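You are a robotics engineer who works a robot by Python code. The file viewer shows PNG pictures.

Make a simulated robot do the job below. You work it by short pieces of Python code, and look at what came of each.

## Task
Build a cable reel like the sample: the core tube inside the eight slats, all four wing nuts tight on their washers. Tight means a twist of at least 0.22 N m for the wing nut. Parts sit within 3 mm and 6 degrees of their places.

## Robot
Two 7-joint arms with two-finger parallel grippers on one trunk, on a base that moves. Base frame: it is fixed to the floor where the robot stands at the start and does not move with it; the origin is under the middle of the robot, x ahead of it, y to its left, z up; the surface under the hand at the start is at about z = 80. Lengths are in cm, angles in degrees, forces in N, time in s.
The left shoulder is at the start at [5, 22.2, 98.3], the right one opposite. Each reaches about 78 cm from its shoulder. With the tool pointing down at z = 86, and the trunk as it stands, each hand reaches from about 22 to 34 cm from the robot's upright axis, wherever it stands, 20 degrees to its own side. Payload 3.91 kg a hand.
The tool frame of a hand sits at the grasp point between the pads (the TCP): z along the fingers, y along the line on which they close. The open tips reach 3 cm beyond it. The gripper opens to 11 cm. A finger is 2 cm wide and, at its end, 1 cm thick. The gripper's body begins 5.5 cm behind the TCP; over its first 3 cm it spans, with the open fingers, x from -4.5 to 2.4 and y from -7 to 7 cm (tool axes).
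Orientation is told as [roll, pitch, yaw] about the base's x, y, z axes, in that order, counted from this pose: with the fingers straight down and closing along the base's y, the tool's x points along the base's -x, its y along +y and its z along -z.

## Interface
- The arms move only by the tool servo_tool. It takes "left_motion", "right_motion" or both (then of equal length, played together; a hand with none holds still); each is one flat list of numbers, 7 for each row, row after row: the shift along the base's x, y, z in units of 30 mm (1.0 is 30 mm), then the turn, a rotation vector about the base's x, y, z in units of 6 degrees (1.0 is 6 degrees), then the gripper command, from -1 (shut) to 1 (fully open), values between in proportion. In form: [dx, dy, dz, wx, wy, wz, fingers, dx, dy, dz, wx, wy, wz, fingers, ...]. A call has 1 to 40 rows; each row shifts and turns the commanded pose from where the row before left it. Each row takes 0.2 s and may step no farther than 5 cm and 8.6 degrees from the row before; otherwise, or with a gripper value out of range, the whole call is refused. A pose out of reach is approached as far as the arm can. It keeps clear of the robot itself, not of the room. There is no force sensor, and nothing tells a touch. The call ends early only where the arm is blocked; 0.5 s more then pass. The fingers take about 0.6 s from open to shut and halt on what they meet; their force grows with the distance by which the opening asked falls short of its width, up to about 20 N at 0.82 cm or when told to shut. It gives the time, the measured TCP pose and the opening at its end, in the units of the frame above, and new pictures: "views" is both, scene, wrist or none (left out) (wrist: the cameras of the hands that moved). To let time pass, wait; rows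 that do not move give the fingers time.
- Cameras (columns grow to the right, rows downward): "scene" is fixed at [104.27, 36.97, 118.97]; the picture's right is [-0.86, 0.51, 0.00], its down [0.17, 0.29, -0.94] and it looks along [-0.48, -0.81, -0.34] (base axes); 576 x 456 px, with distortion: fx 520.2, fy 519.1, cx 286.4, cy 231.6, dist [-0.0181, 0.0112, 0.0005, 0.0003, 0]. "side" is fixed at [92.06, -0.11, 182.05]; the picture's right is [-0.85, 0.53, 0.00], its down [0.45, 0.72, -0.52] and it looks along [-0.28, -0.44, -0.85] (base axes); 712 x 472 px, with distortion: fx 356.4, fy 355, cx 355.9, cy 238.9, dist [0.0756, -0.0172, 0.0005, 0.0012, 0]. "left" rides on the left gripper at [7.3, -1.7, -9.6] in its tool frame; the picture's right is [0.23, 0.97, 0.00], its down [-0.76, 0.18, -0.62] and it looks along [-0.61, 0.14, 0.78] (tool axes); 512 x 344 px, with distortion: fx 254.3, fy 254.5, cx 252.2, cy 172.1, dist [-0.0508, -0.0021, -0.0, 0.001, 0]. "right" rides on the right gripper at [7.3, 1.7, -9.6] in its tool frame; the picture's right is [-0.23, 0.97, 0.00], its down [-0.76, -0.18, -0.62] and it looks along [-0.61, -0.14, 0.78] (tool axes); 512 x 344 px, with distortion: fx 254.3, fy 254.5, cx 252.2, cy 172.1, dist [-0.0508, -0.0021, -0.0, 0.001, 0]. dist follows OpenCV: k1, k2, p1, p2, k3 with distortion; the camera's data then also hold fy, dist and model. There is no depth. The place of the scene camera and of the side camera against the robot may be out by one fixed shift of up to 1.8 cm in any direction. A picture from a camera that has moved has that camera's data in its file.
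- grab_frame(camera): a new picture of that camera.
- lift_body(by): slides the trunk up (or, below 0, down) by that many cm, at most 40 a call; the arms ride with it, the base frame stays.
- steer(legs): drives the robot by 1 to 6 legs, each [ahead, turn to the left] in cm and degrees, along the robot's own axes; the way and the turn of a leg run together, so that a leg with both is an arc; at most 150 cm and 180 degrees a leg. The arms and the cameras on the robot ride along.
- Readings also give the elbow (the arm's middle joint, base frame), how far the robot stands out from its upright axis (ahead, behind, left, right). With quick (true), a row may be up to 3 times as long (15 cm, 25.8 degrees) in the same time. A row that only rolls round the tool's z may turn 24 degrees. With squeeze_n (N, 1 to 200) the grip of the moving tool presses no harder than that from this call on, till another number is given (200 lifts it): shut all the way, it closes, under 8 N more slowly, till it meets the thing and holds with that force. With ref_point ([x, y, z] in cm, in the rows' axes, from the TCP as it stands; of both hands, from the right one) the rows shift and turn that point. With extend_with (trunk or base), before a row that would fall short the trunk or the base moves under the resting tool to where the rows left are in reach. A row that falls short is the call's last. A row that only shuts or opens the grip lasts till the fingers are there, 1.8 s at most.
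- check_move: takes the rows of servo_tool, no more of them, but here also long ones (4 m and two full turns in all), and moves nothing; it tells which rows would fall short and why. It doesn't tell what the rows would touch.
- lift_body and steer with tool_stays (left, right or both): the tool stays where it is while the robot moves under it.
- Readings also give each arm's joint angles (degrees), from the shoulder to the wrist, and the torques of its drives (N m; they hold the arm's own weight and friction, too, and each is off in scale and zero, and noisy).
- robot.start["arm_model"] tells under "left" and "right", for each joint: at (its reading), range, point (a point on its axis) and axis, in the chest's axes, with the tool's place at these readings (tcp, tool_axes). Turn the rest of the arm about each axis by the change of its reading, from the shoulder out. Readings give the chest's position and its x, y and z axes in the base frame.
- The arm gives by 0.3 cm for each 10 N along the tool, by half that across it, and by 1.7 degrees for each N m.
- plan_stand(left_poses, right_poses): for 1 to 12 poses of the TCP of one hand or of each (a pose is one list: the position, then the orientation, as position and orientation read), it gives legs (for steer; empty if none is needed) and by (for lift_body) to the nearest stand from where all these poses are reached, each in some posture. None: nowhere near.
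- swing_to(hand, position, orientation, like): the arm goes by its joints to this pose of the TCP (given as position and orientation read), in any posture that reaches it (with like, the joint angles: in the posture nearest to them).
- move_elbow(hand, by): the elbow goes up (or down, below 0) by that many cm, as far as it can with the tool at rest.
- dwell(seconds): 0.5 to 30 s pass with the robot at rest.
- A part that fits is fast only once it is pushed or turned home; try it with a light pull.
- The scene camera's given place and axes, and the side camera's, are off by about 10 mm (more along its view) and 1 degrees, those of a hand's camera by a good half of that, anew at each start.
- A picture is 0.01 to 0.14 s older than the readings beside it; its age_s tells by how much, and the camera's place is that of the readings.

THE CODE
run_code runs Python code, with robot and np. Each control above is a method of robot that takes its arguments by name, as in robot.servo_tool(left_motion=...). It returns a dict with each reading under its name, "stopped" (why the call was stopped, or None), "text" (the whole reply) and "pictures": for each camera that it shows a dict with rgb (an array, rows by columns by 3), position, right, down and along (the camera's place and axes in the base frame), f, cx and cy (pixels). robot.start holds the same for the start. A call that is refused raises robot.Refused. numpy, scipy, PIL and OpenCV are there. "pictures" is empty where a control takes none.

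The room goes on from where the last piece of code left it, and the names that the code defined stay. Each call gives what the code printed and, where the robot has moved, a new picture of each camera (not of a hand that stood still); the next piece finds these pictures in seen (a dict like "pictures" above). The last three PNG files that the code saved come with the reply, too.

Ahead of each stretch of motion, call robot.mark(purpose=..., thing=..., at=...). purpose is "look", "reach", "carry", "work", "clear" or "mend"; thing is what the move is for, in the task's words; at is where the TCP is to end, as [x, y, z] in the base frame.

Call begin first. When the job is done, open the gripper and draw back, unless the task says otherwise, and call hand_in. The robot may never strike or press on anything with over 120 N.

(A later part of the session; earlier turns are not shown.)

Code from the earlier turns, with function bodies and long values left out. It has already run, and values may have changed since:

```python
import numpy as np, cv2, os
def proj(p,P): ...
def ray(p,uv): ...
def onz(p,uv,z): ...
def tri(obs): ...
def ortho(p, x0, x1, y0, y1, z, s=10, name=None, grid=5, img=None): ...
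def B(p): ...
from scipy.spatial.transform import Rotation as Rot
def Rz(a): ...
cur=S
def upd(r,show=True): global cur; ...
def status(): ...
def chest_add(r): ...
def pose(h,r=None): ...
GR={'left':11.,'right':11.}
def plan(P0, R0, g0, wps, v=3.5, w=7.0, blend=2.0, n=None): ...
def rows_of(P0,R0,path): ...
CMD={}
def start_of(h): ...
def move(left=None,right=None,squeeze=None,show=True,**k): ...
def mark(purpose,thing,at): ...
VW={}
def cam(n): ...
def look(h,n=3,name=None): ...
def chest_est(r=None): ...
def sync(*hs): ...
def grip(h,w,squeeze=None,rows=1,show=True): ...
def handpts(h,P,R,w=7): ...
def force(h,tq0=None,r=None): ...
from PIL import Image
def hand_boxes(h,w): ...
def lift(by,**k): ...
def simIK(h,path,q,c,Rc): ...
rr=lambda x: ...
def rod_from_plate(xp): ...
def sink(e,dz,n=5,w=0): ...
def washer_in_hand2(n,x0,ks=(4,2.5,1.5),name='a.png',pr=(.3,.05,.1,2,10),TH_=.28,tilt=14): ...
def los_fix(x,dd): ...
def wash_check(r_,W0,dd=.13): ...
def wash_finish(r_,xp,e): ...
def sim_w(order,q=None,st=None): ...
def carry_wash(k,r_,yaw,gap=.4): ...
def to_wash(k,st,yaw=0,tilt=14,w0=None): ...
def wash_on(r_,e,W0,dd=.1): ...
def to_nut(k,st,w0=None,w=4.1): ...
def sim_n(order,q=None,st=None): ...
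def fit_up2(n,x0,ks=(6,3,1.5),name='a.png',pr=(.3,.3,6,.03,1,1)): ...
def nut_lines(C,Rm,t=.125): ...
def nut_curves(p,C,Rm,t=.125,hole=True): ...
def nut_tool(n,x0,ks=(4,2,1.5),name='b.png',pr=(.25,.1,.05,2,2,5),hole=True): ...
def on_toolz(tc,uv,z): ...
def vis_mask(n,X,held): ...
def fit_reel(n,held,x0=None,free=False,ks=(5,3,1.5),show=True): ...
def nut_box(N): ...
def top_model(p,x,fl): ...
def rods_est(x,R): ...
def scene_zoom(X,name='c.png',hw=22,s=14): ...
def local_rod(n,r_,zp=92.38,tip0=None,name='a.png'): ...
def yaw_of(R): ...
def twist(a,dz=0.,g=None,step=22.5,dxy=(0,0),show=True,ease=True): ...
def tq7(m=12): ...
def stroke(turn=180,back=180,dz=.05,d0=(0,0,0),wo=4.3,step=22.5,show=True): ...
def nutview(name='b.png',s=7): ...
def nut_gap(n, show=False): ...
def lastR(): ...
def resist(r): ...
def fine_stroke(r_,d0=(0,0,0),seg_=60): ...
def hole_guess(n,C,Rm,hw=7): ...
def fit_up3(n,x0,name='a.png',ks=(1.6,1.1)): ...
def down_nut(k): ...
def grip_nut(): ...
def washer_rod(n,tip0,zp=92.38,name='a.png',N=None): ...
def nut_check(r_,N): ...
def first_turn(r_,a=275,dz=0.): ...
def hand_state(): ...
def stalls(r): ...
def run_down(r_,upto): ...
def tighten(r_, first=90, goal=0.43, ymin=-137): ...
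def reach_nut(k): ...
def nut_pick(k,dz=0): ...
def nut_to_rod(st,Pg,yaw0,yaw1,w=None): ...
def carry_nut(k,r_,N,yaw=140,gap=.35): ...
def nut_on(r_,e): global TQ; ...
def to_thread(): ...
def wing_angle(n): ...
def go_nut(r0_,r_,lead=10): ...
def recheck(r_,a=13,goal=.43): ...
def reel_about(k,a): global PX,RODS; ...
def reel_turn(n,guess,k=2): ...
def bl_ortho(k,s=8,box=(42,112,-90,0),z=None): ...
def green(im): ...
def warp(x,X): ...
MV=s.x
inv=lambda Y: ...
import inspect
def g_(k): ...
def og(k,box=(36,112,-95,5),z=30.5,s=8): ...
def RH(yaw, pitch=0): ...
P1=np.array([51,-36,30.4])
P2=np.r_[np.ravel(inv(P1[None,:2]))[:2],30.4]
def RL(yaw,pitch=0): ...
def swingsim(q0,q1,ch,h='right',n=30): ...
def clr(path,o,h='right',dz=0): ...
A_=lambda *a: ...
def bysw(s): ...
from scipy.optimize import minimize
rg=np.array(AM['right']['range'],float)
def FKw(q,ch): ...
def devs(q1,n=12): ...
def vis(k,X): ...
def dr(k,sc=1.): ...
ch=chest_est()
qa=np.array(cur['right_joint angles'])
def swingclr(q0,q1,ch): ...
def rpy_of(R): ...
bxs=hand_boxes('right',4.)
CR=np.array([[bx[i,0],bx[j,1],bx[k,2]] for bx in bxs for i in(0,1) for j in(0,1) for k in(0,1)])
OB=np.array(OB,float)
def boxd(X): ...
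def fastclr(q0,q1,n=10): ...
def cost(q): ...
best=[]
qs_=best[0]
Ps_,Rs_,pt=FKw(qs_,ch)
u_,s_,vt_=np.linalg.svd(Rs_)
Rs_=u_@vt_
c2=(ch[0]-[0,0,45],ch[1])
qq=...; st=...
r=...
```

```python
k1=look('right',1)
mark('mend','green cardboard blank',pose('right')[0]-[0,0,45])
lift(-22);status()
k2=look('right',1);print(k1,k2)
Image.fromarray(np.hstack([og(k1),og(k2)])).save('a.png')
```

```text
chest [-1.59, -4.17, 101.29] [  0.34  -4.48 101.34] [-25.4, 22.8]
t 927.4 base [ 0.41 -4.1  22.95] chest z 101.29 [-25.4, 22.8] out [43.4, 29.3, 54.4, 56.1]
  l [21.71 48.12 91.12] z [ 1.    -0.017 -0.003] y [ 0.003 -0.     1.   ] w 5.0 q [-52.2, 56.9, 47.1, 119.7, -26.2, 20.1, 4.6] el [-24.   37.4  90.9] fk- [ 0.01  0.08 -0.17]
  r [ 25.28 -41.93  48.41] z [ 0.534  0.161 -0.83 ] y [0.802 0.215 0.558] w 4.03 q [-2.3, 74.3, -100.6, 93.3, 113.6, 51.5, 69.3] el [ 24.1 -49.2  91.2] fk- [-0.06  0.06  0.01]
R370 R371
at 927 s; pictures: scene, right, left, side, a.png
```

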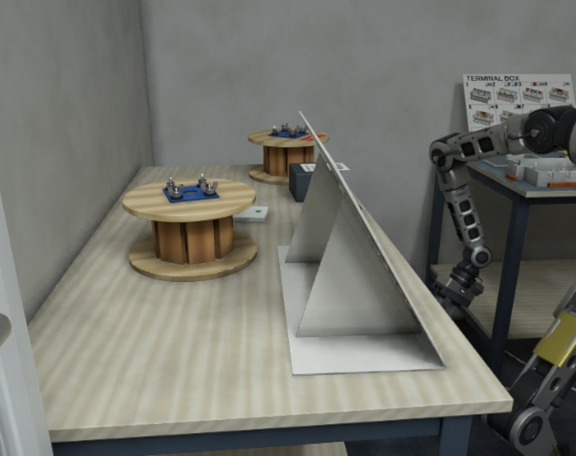

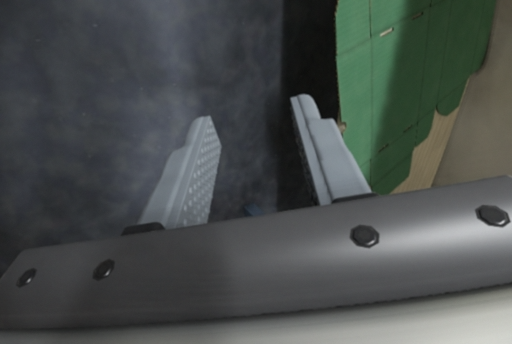

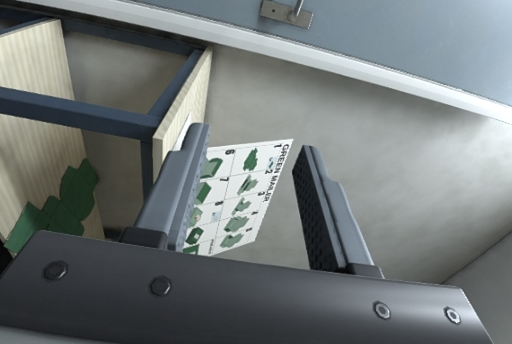

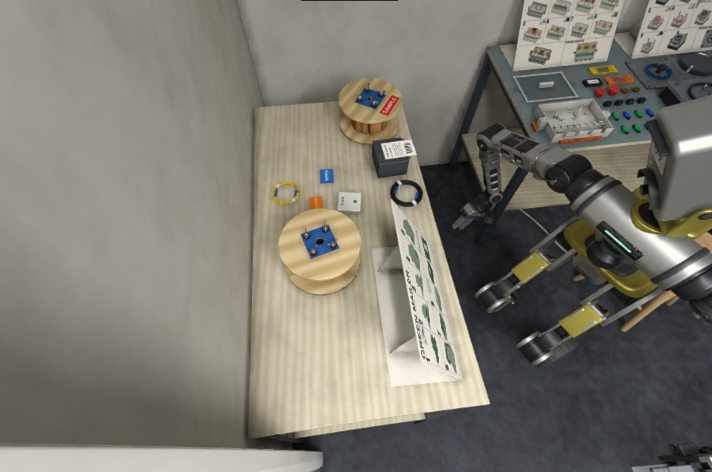

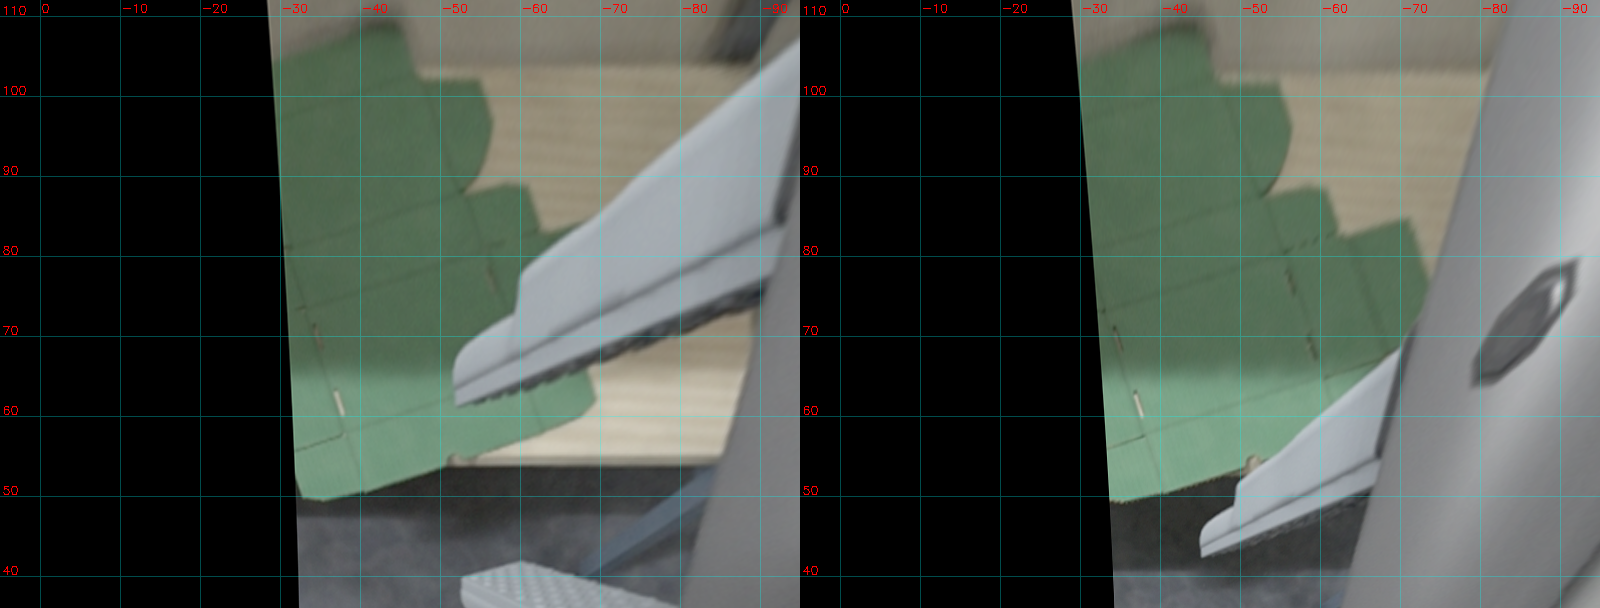

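```python
lift(-22.5)
def lowmove(wps,go=True,**k):
    ch_=chest_est();path=plan(*start_of('right'),GR['right'],wps,**k);o=simIK('right',path,cur['right_joint angles'],*ch_)
    X=np.vstack([handpts('right',P,R,max(g,.2)) for P,R,g in path])
    print(' sim',len(path),'err',round(max(a[1] for a in o),2),o[-1][0].round().astype(int).tolist(),'el',o[-1][2][3].round(),clr(path,o),'umax',X[:,0].max().round(1))
    r=robot.check_move(right_motion=rows_of(*start_of('right'),path[:40]))
    if 'every row' not in r['text']: print(r['text']);return
    if go: return move(right=wps,**k)
Pl=A_(42,-38.2,32.0)
mark('mend','green cardboard blank',Pl)
lowmove([(Pl,RL(14,4),6.)]);status()
k3=look('right',1);Image.fromarray(cv2.resize(g_(k3),None,fx=3,fy=3,interpolation=cv2.INTER_CUBIC)).save('a.png')
```

```text
chest [-1.61, -4.18, 78.75] [ 0.35 -4.48 78.75] [-2.9, 45.3]
 sim 10 err 0.01 [3, 60, -91, 69, 100, 86, 81] el [ 24. -45.  62.] {'table': 17.0, 'bench': 8.7} umax 45.4
  r at [ 41.94 -38.14  31.98] err [-0.06  0.06 -0.02] [0.1 0.  0.4] w 5.89 q [2.2, 59.9, -90.6, 69.0, 99.6, 85.8, 80.8] el [ 23.4 -45.5  62.1]
  t 933.3 rows 10 chest z 78.75
t 933.3 base [ 0.41 -4.1  22.95] chest z 78.75 [-2.9, 45.3] out [43.4, 29.3, 54.5, 52.8]
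  l [21.76 48.23 68.43] z [ 1.    -0.017 -0.003] y [ 0.003 -0.     1.   ] w 5.0 q [-52.4, 57.0, 47.2, 119.7, -25.8, 20.0, 4.4] el [-23.8  37.4  68.4] fk- [-0.05 -0.08 -0.01]
  r [ 41.95 -38.11  31.85] z [ 0.966  0.249 -0.071] y [0.07  0.016 0.997] w 5.89 q [2.2, 59.9, -90.6, 69.0, 99.6, 85.8, 80.8] el [ 23.4 -45.5  62.1] fk- [-0.04 -0.07  0.19]
at 933 s; pictures: scene, right, left, side, a.png
```

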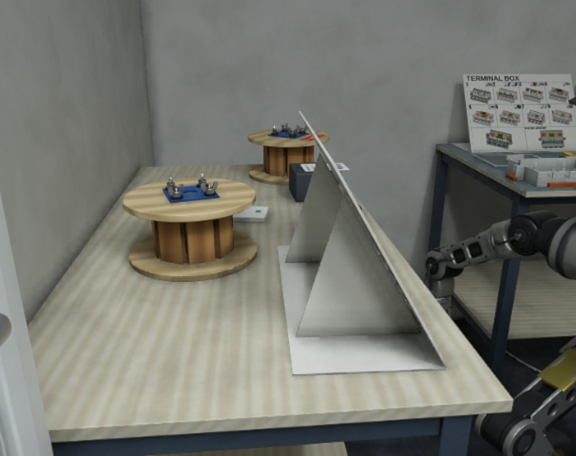

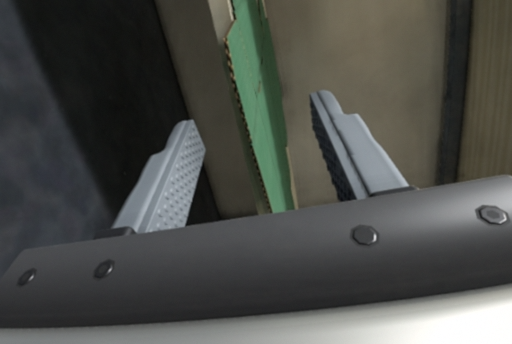

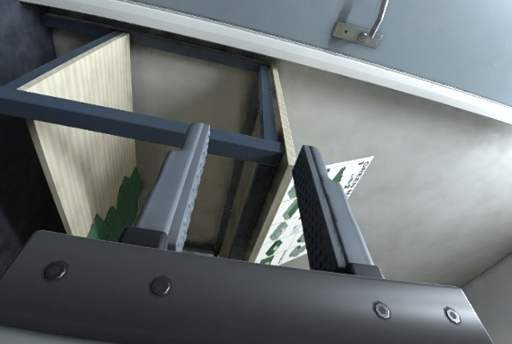

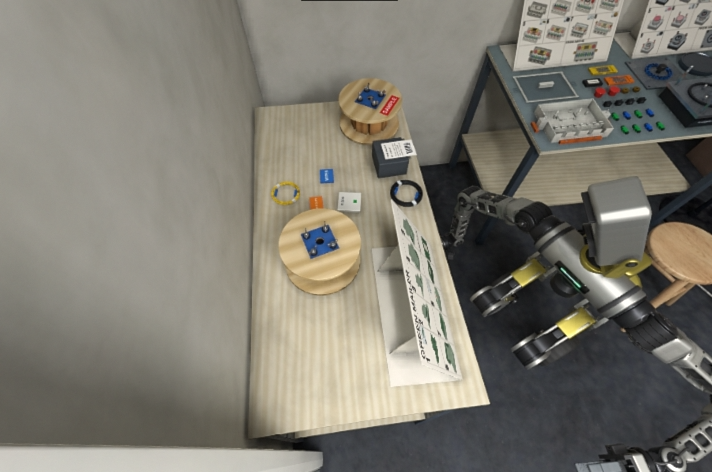

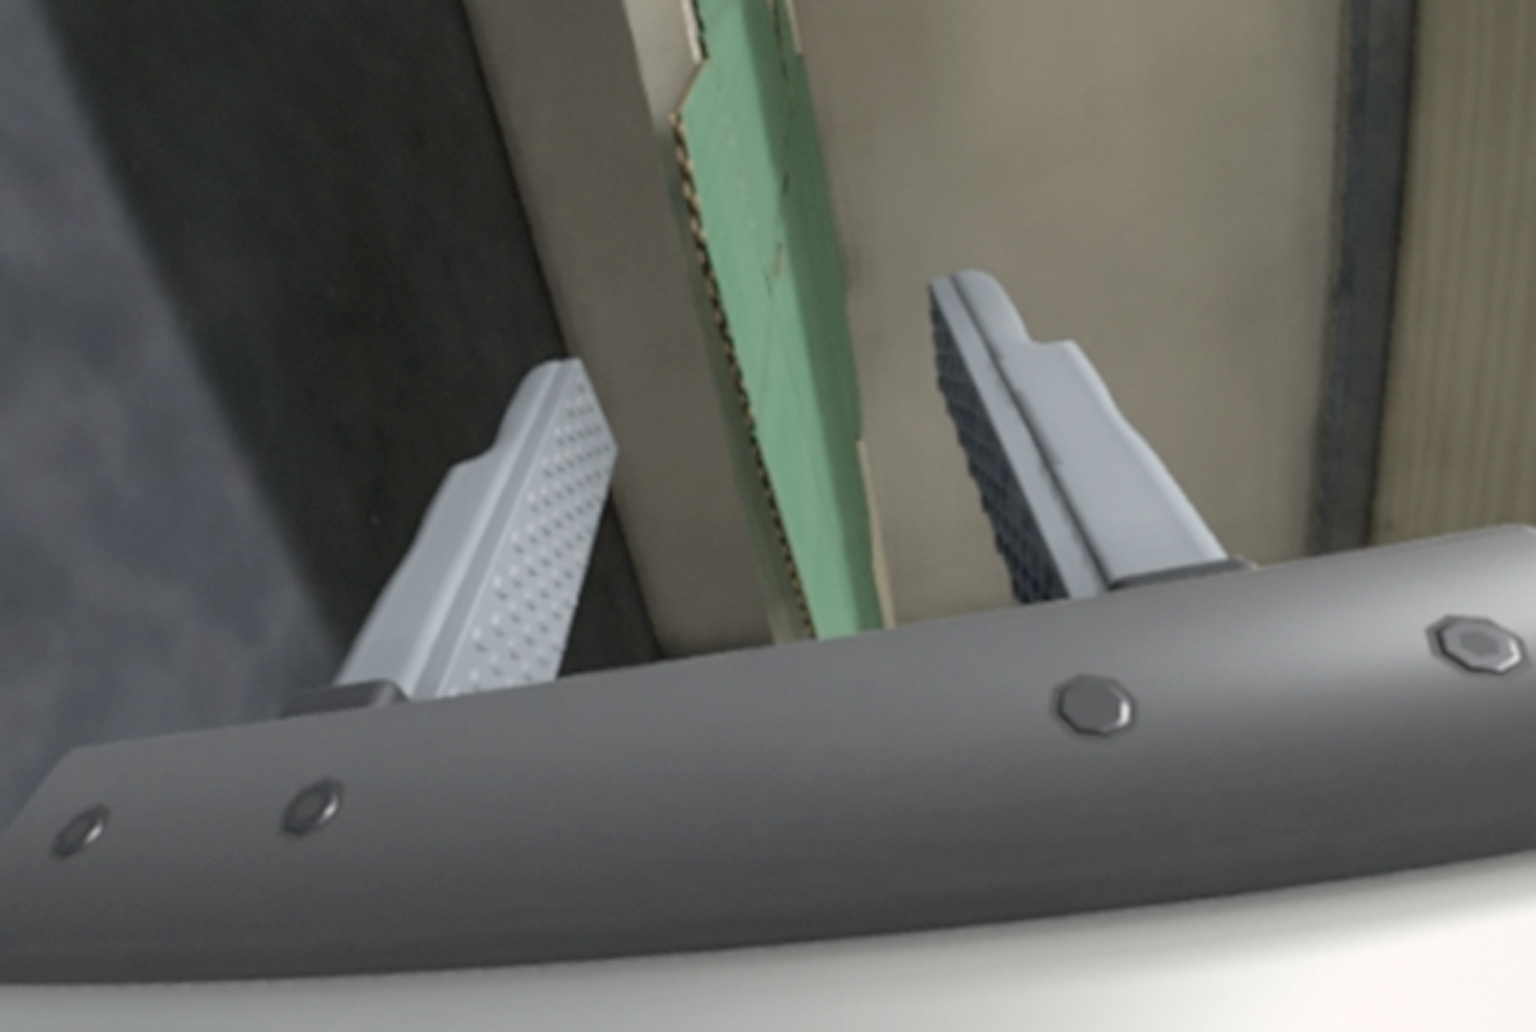

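```python
px1=proj(cam(k1),np.array([[49.7,-32.8,30.5]]))[0];print(px1,cam(k3)['position'])
Image.fromarray(cv2.resize(g_(k1)[:140,220:360],None,fx=7,fy=7,interpolation=cv2.INTER_CUBIC)).save('a.png')
Image.fromarray(cv2.resize(g_(k3)[:220,150:310],None,fx=5,fy=5,interpolation=cv2.INTER_CUBIC)).save('b.png')
```

```text
[248.35670076   4.82056039] [ 31.74512682 -34.4446908   34.11379625]
at 933 s; pictures: a.png, b.png
```

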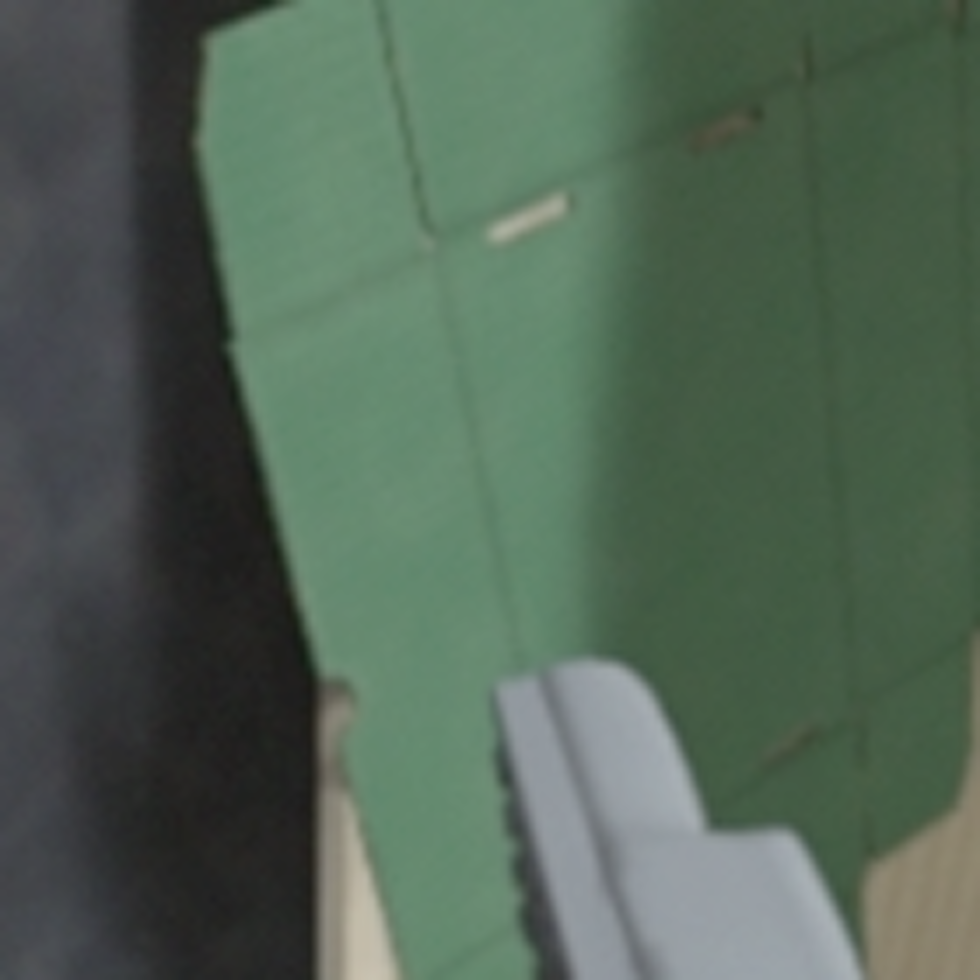

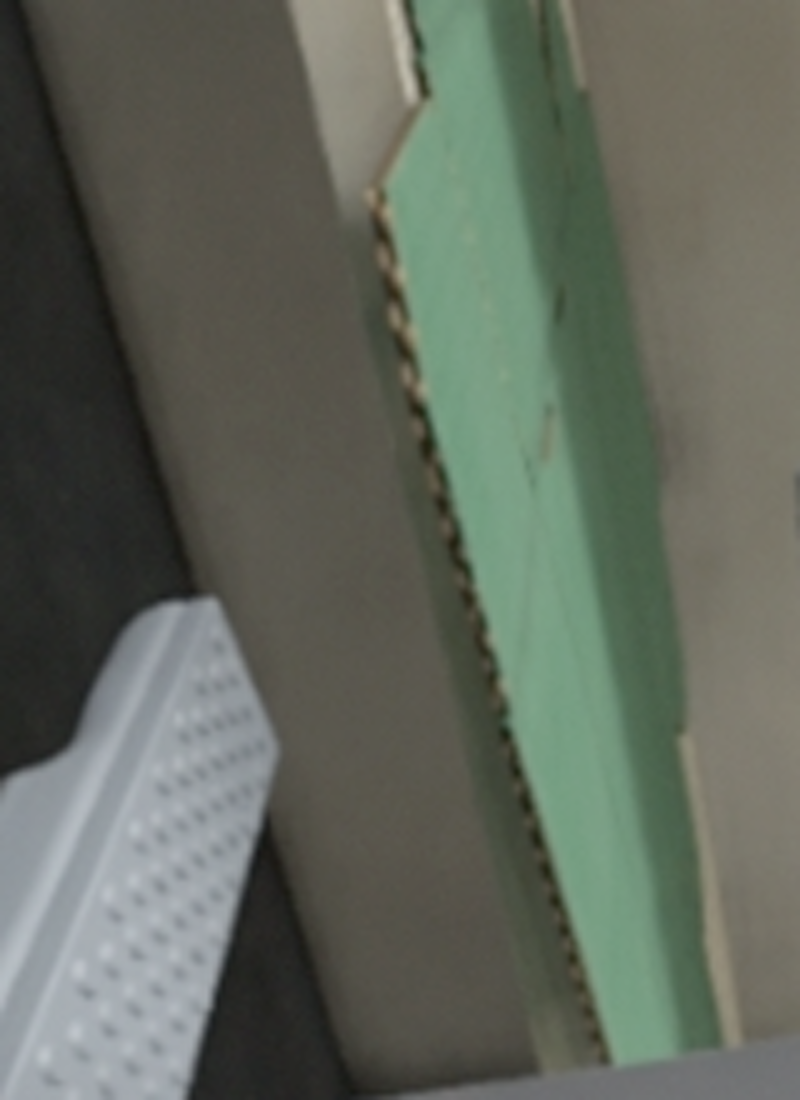

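```python
Cc,e=tri([(cam(k1),(248.8,4.9)),(cam(k3),(226.9,37.1))]);print(Cc.round(2),e)
S1,e=tri([(cam(k1),(220+430/7-.5,243/7-.5)),(cam(k3),(150+533/5-.5,478/5-.5))]);print(S1.round(2),e)
def onu(p,uv,u):
    d=ray(p,uv)[0];return p['position']+d*(u-p['position'][0])/d[0]
for uv in((150+385/5-.5,0),(150+290/5-.5,0),(150+535/5-.5,1060/5)): print('shelf edge at u=55',onu(cam(k3),uv,55.1).round(2))
for uv in((220+343/7-.5,900/7),(220+320/7-.5,900/7)): print(onz(cam(k1),uv,Cc[2]-.3),onz(cam(k1),uv,Cc[2]-2.1))
for uv in((220+195/7-.5,143/7-.5),(220+228/7-.5,347/7-.5)): print('edge',onz(cam(k1),uv,Cc[2]))
```

```text
[ 49.9  -32.75  30.34] [array([-0. , -0.3]), array([0.2, 0.8])]
[ 57.95 -37.85  30.28] [array([ 0.1, -0.8]), array([0.1, 1.6])]
shelf edge at u=55 [ 55.1  -29.56  29.88]
shelf edge at u=55 [ 55.1  -29.18  28.36]
shelf edge at u=55 [ 55.1  -49.63  28.22]
[[ 55.25824017 -58.86940976  30.0356248 ]] [[ 56.5593441  -59.66838129  28.2356248 ]]
[[ 54.26439505 -58.66816471  30.0356248 ]] [[ 55.52882426 -59.45970993  28.2356248 ]]
edge [[ 49.5190452  -35.35348546  30.3356248 ]]
edge [[ 50.52712183 -40.6415689   30.3356248 ]]
at 933 s; pictures: none, as the robot has not moved
```

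```python
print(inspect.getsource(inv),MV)
box=(36,112,-95,5);s=8
now=og('L202',z=30.3);
def edges(im): 
    m=(green(im)>.13).astype(np.uint8);m=cv2.morphologyEx(m,cv2.MORPH_OPEN,np.ones((5,5)));c=max(cv2.findContours(m,cv2.RETR_EXTERNAL,cv2.CHAIN_APPROX_NONE)[0],key=len)[:,0]
    return np.c_[box[1]-c[:,1]/s,box[3]-c[:,0]/s]
img=lambda k:ortho(cam(k),*box,30.3,s=s,img=(np.clip(cam(k)['rgb']/255.,0,1)**.6*255).astype(np.uint8),grid=0)
E=edges(img('L202'));Eo=inv(E)
def ov(k,E_,col=(255,0,0)):
    im=og(k,z=30.3)
    for u,v in E_[::3]: cv2.circle(im,(int((box[3]-v)*s),int((box[1]-u)*s)),1,col,-1)
    return im
Image.fromarray(np.hstack([ov('L0',Eo),ov('R2',Eo)])).save('a.png')
Image.fromarray(np.hstack([ov(k1,E),ov('R21',E)])).save('b.png')
```

```text
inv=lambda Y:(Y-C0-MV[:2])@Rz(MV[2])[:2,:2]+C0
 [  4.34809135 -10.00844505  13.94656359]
at 933 s; pictures: a.png, b.png
```

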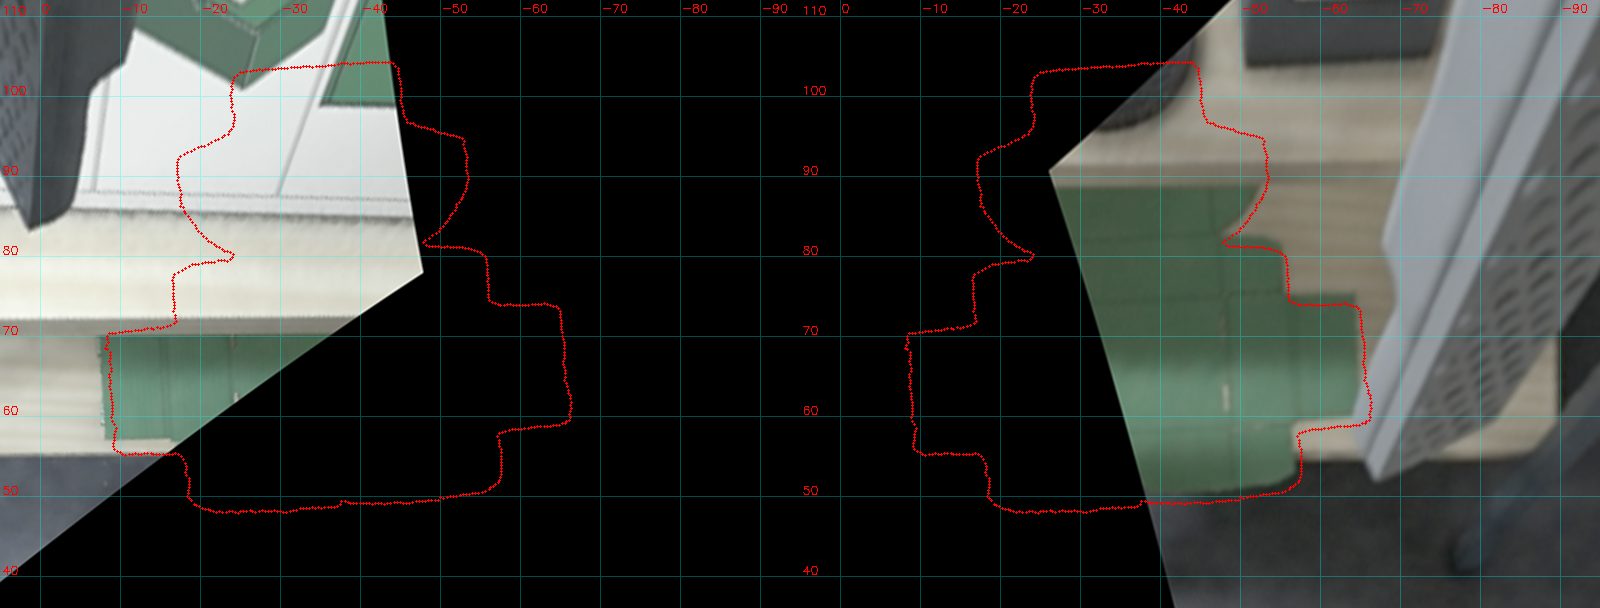

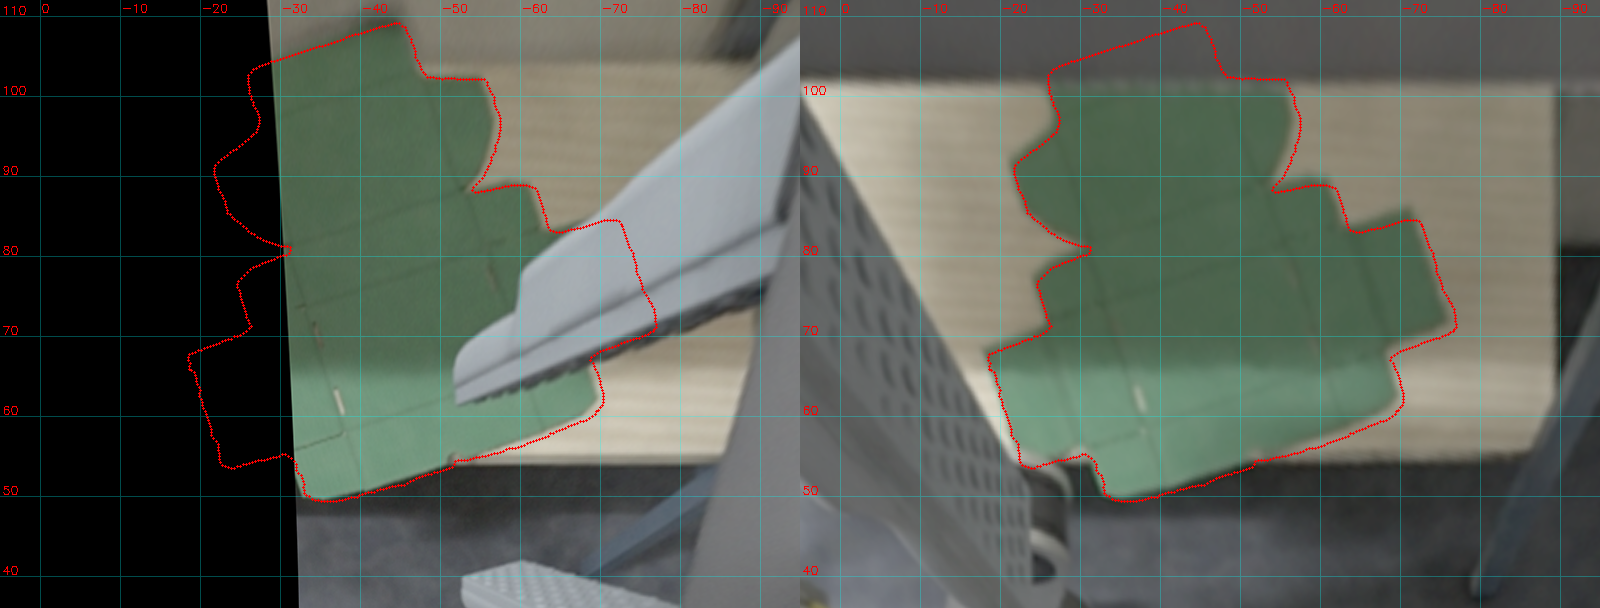

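```python
P1=A_(50.8,-36.0,30.3);P2=np.r_[inv(P1[None,:2])[0]+[.7,.5],30.3];print(P2)
mark('mend','green cardboard blank',P1)
lowmove([(A_(46,-37.2,30.4),RL(14),3.5),(P1,RL(14),2.5,2.)]);status()
k4=look('right',1);Image.fromarray(cv2.resize(g_(k4)[:230,130:400],None,fx=4,fy=4,interpolation=cv2.INTER_CUBIC)).save('a.png')
```

```text
[ 50.32382345 -20.97530207  30.3       ]
 sim 4 err 0.01 [11, 50, -89, 50, 98, 78, 88] el [ 26. -41.  58.] {'table': 18.0, 'bench': 16.5} umax 54.0
  r at [ 50.63 -36.05  30.3 ] err [-0.17 -0.05 -0.  ] [-0.2  0.1 -0. ] w 2.47 q [10.3, 50.1, -86.4, 50.3, 96.9, 77.0, 87.6] el [ 25.4 -41.2  58.4]
  t 935.1 rows 4 chest z 78.75
t 935.1 base [ 0.41 -4.1  22.95] chest z 78.75 [-2.9, 45.3] out [43.4, 29.3, 54.4, 52.2]
  l [21.76 48.24 68.43] z [ 1.    -0.017 -0.003] y [ 0.003 -0.     1.   ] w 5.0 q [-52.3, 57.0, 47.2, 119.7, -25.8, 20.0, 4.3] el [-23.8  37.4  68.4] fk- [-0.03 -0.09  0.05]
  r [ 50.58 -36.04  30.2 ] z [ 0.97   0.244 -0.   ] y [-0.001  0.005  1.   ] w 2.47 q [10.3, 50.1, -86.4, 50.3, 96.9, 77.0, 87.6] el [ 25.4 -41.2  58.4] fk- [ 0.03 -0.05  0.17]
at 935 s; pictures: scene, right, side, a.png
```

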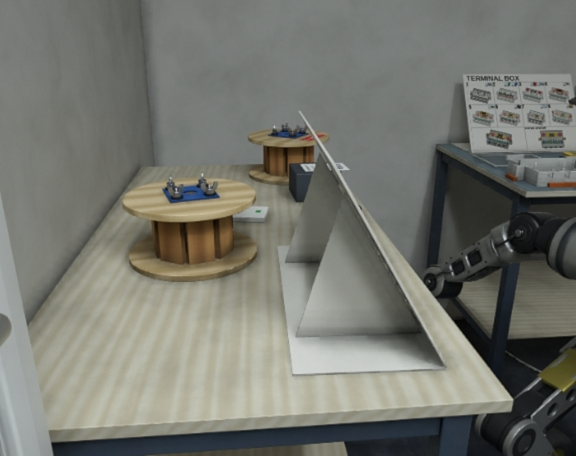

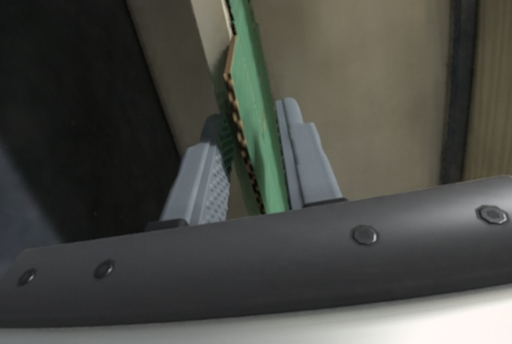

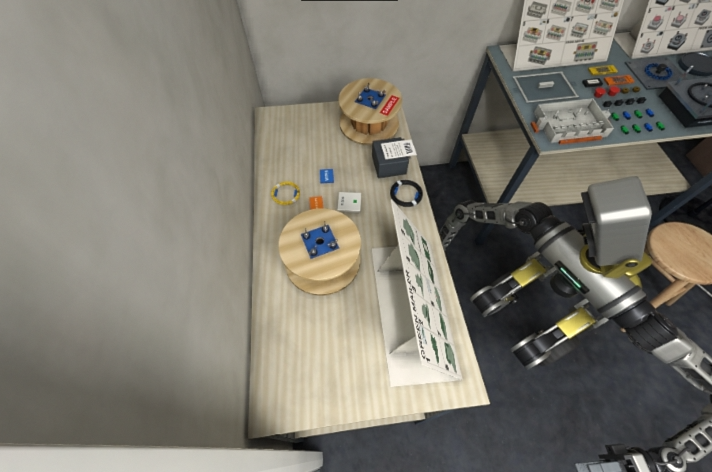

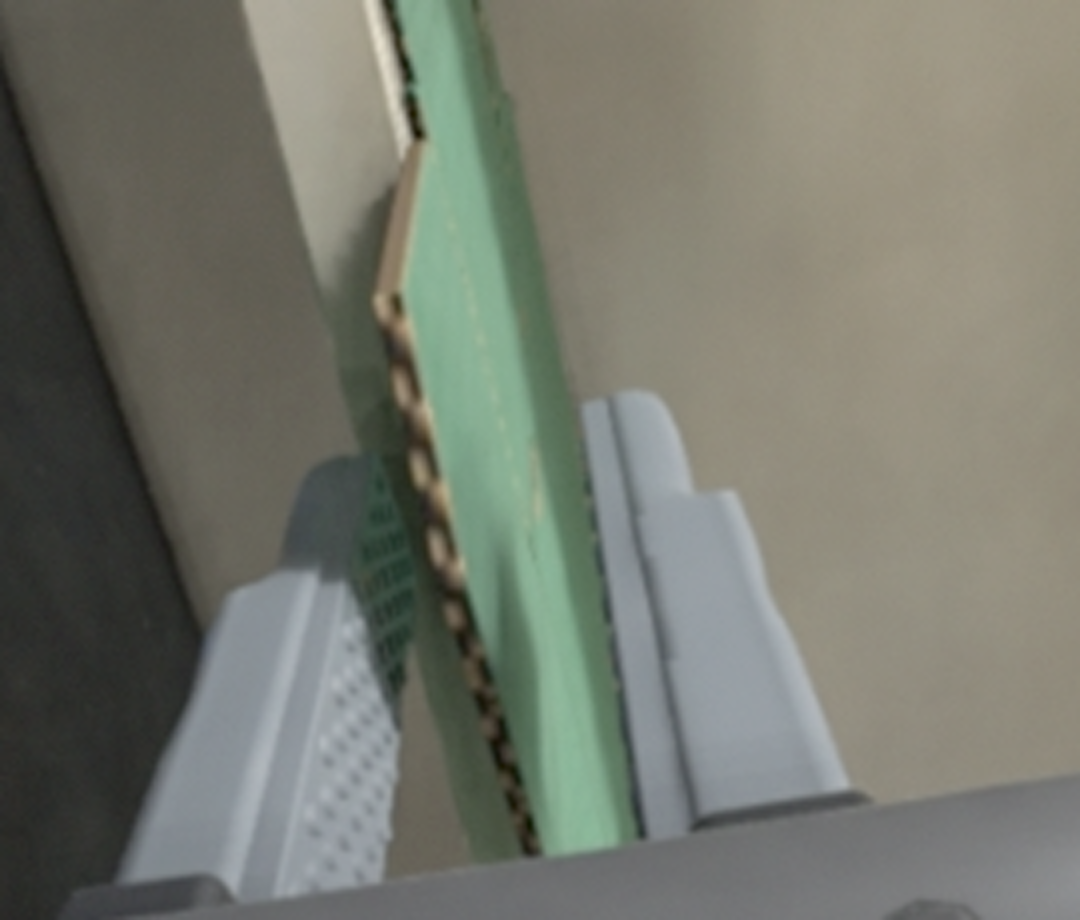

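```python
print(tri([(cam(k1),(248.8,4.9)),(cam(k3),(226.9,37.1)),(cam(k4),(229.5,72.5))]),onu(cam(k4),(229.5,72.5),49.9))
grip('right',0);print(cur['right_width']);tq0=np.array(cur['right_joint torques'])
k5=look('right',1)
mark('mend','green cardboard blank',P2)
lowmove([(P2,RL(0),0.,1.5)]);status()
k6=look('right',1);Image.fromarray(np.hstack([cv2.resize(g_(k)[:230,130:400],None,fx=3,fy=3,interpolation=cv2.INTER_CUBIC) for k in(k5,k6)])).save('a.png')
print(force('right',tq0))
```

```text
(array([ 49.94727314, -32.68274262,  30.28708048]), [array([ 0.1, -0.6]), array([-0.6, -0. ]), array([1.4, 3.2])]) [ 49.9        -32.56647991  30.27215184]
  grip right 0.23 t 935.7 err [-0.25 -0.08 -0.04]
0.23
 sim 5 err 0.02 [13, 37, -78, 65, 112, 80, 55] el [ 26. -36.  54.] {'table': 18.2, 'bench': 19.2} umax 53.9
  r at [ 50.12 -20.9   30.17] err [-0.21  0.07 -0.13] [ 0.   0.  -0.1] w 0.23 q [14.0, 36.8, -80.0, 64.7, 112.8, 81.0, 55.3] el [ 25.8 -35.4  54.6]
  t 937.3 rows 5 chest z 78.71
t 937.3 base [ 0.4  -4.1  22.95] chest z 78.71 [-2.9, 45.3] out [43.4, 29.3, 54.5, 44.9]
  l [21.76 48.23 68.42] z [ 1.    -0.017 -0.003] y [ 0.003 -0.     1.   ] w 5.0 q [-52.4, 57.1, 47.3, 119.7, -25.8, 20.0, 4.4] el [-23.8  37.4  68.4] fk- [-0.03 -0.07  0.04]
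  r [ 50.16 -20.8   30.17] z [ 1.    -0.001 -0.002] y [ 0.002 -0.002  1.   ] w 0.23 q [14.0, 36.8, -80.0, 64.7, 112.8, 81.0, 55.3] el [ 25.8 -35.4  54.6] fk- [-0.08 -0.15  0.03]
(array([-1.2, -7.4,  0. ]), array([ 1.83, -3.99,  0.19,  2.22, -0.47, -0.47,  0.07]))
at 937 s; pictures: scene, right, side, a.png
```

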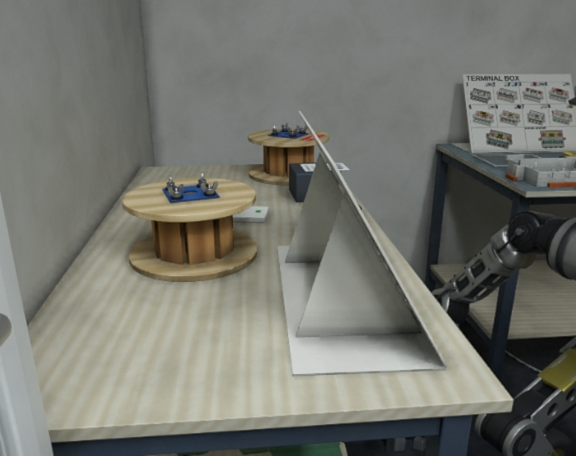

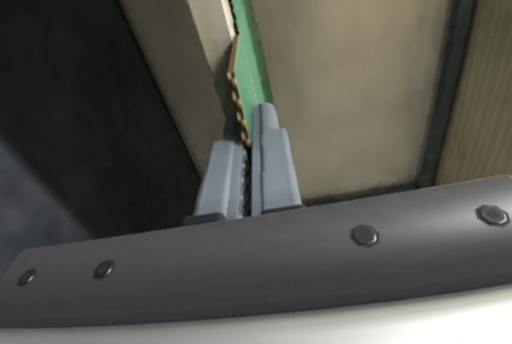

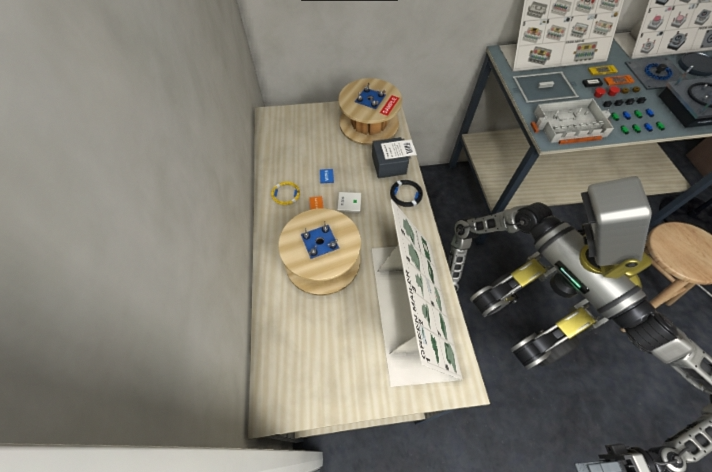

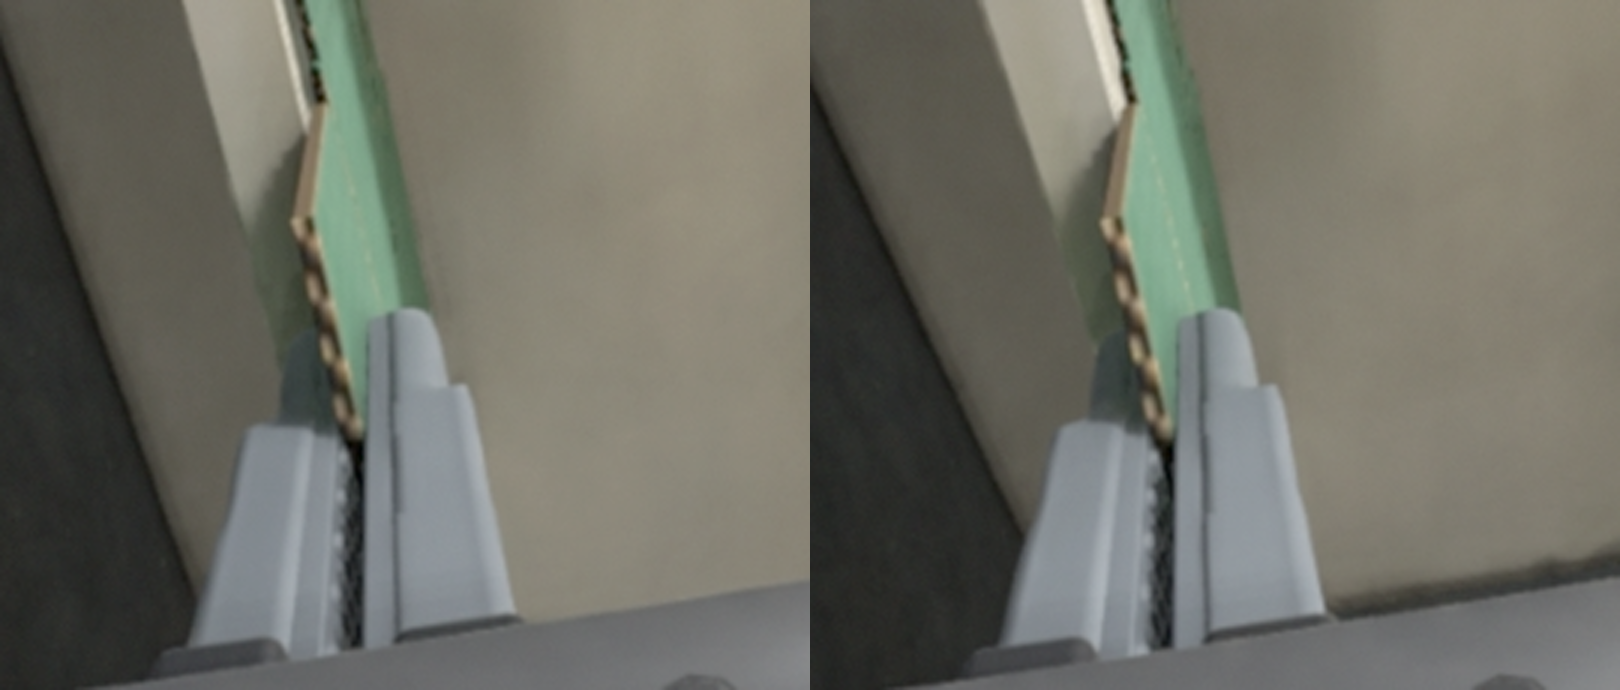

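```python
ks=look('scene',1);kl=look('left',1)
sc0=[k for k in VW if k.startswith('sc')][0];print(sc0)
Image.fromarray(np.vstack([cv2.resize(g_(k)[410:456,150:420],None,fx=5,fy=5,interpolation=cv2.INTER_CUBIC) for k in(sc0,ks)])).save('a.png')
Image.fromarray(ov(kl,Eo+[.7,.5])).save('b.png')
```

```text
sc
at 937 s; pictures: a.png, b.png
```

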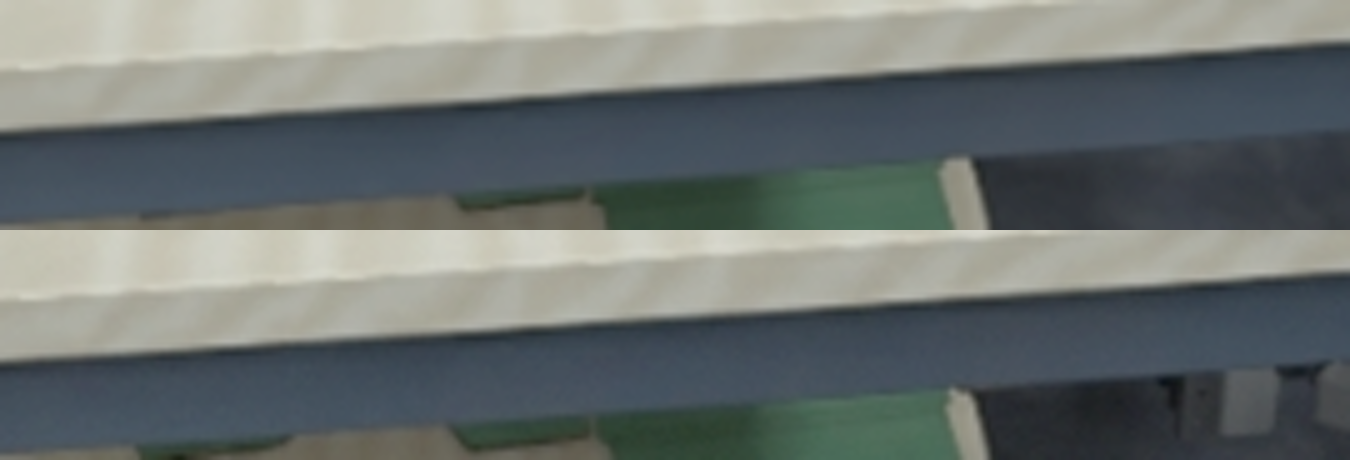

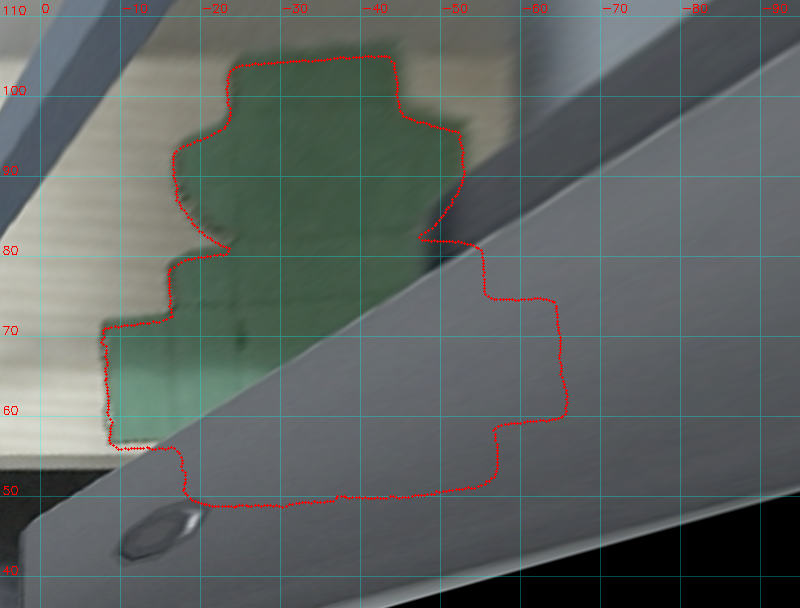

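```python
Pe=A_(35,-33,33)
mark('clear','green cardboard blank',Pe)
grip('right',3.)
lowmove([(A_(43.5,-22,30.25),RL(0),4.,2.5),(Pe,RL(8,8),10.5)]);status()
ks2=look('scene',1);kd=look('side',1);kl2=look('left',1)
Image.fromarray(np.vstack([cv2.resize(g_(k)[410:456,150:420],None,fx=5,fy=5,interpolation=cv2.INTER_CUBIC) for k in(sc0,ks2)])).save('a.png')
Image.fromarray(np.hstack([cv2.resize(g_(k)[100:300,100:380],None,fx=3,fy=3,interpolation=cv2.INTER_CUBIC) for k in(sc0,ks2)])).save('b.png')
Image.fromarray(np.hstack([cv2.resize(g_(k)[60:440,230:500],None,fx=3,fy=3,interpolation=cv2.INTER_CUBIC) for k in('sd',kd)])).save('c.png')
```

```text
grip right 3.05 t 937.8 err [-0.15  0.12 -0.11]
 sim 7 err 0.01 [-4, 60, -88, 88, 105, 92, 63] el [ 22. -46.  62.] {'table': 20.1, 'bench': 14.1} umax 51.1
right hand would fall short: row 2, 3 (row 2: the arm would meet the robot's body; short by 3.9 cm and 1.0 degrees; another posture of the arm reaches the last pose; with extend_with the robot looks for a place from which the rows are in reach)
t 937.8 base [ 0.41 -4.1  22.95] chest z 78.71 [-2.9, 45.3] out [43.4, 29.3, 54.5, 45.0]
  l [21.76 48.24 68.43] z [ 1.    -0.017 -0.003] y [ 0.003 -0.     1.   ] w 5.0 q [-52.4, 57.1, 47.3, 119.7, -25.8, 20.0, 4.4] el [-23.9  37.4  68.3] fk- [-0.02 -0.09  0.03]
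  r [ 50.17 -20.83  30.16] z [ 1.    0.01 -0.  ] y [0. 0. 1.] w 3.05 q [14.1, 37.0, -80.2, 64.7, 112.4, 80.7, 55.6] el [ 26.  -35.3  54.7] fk- [-0.02 -0.08  0.07]
at 938 s; pictures: scene, right, side, a.png, b.png, c.png
```

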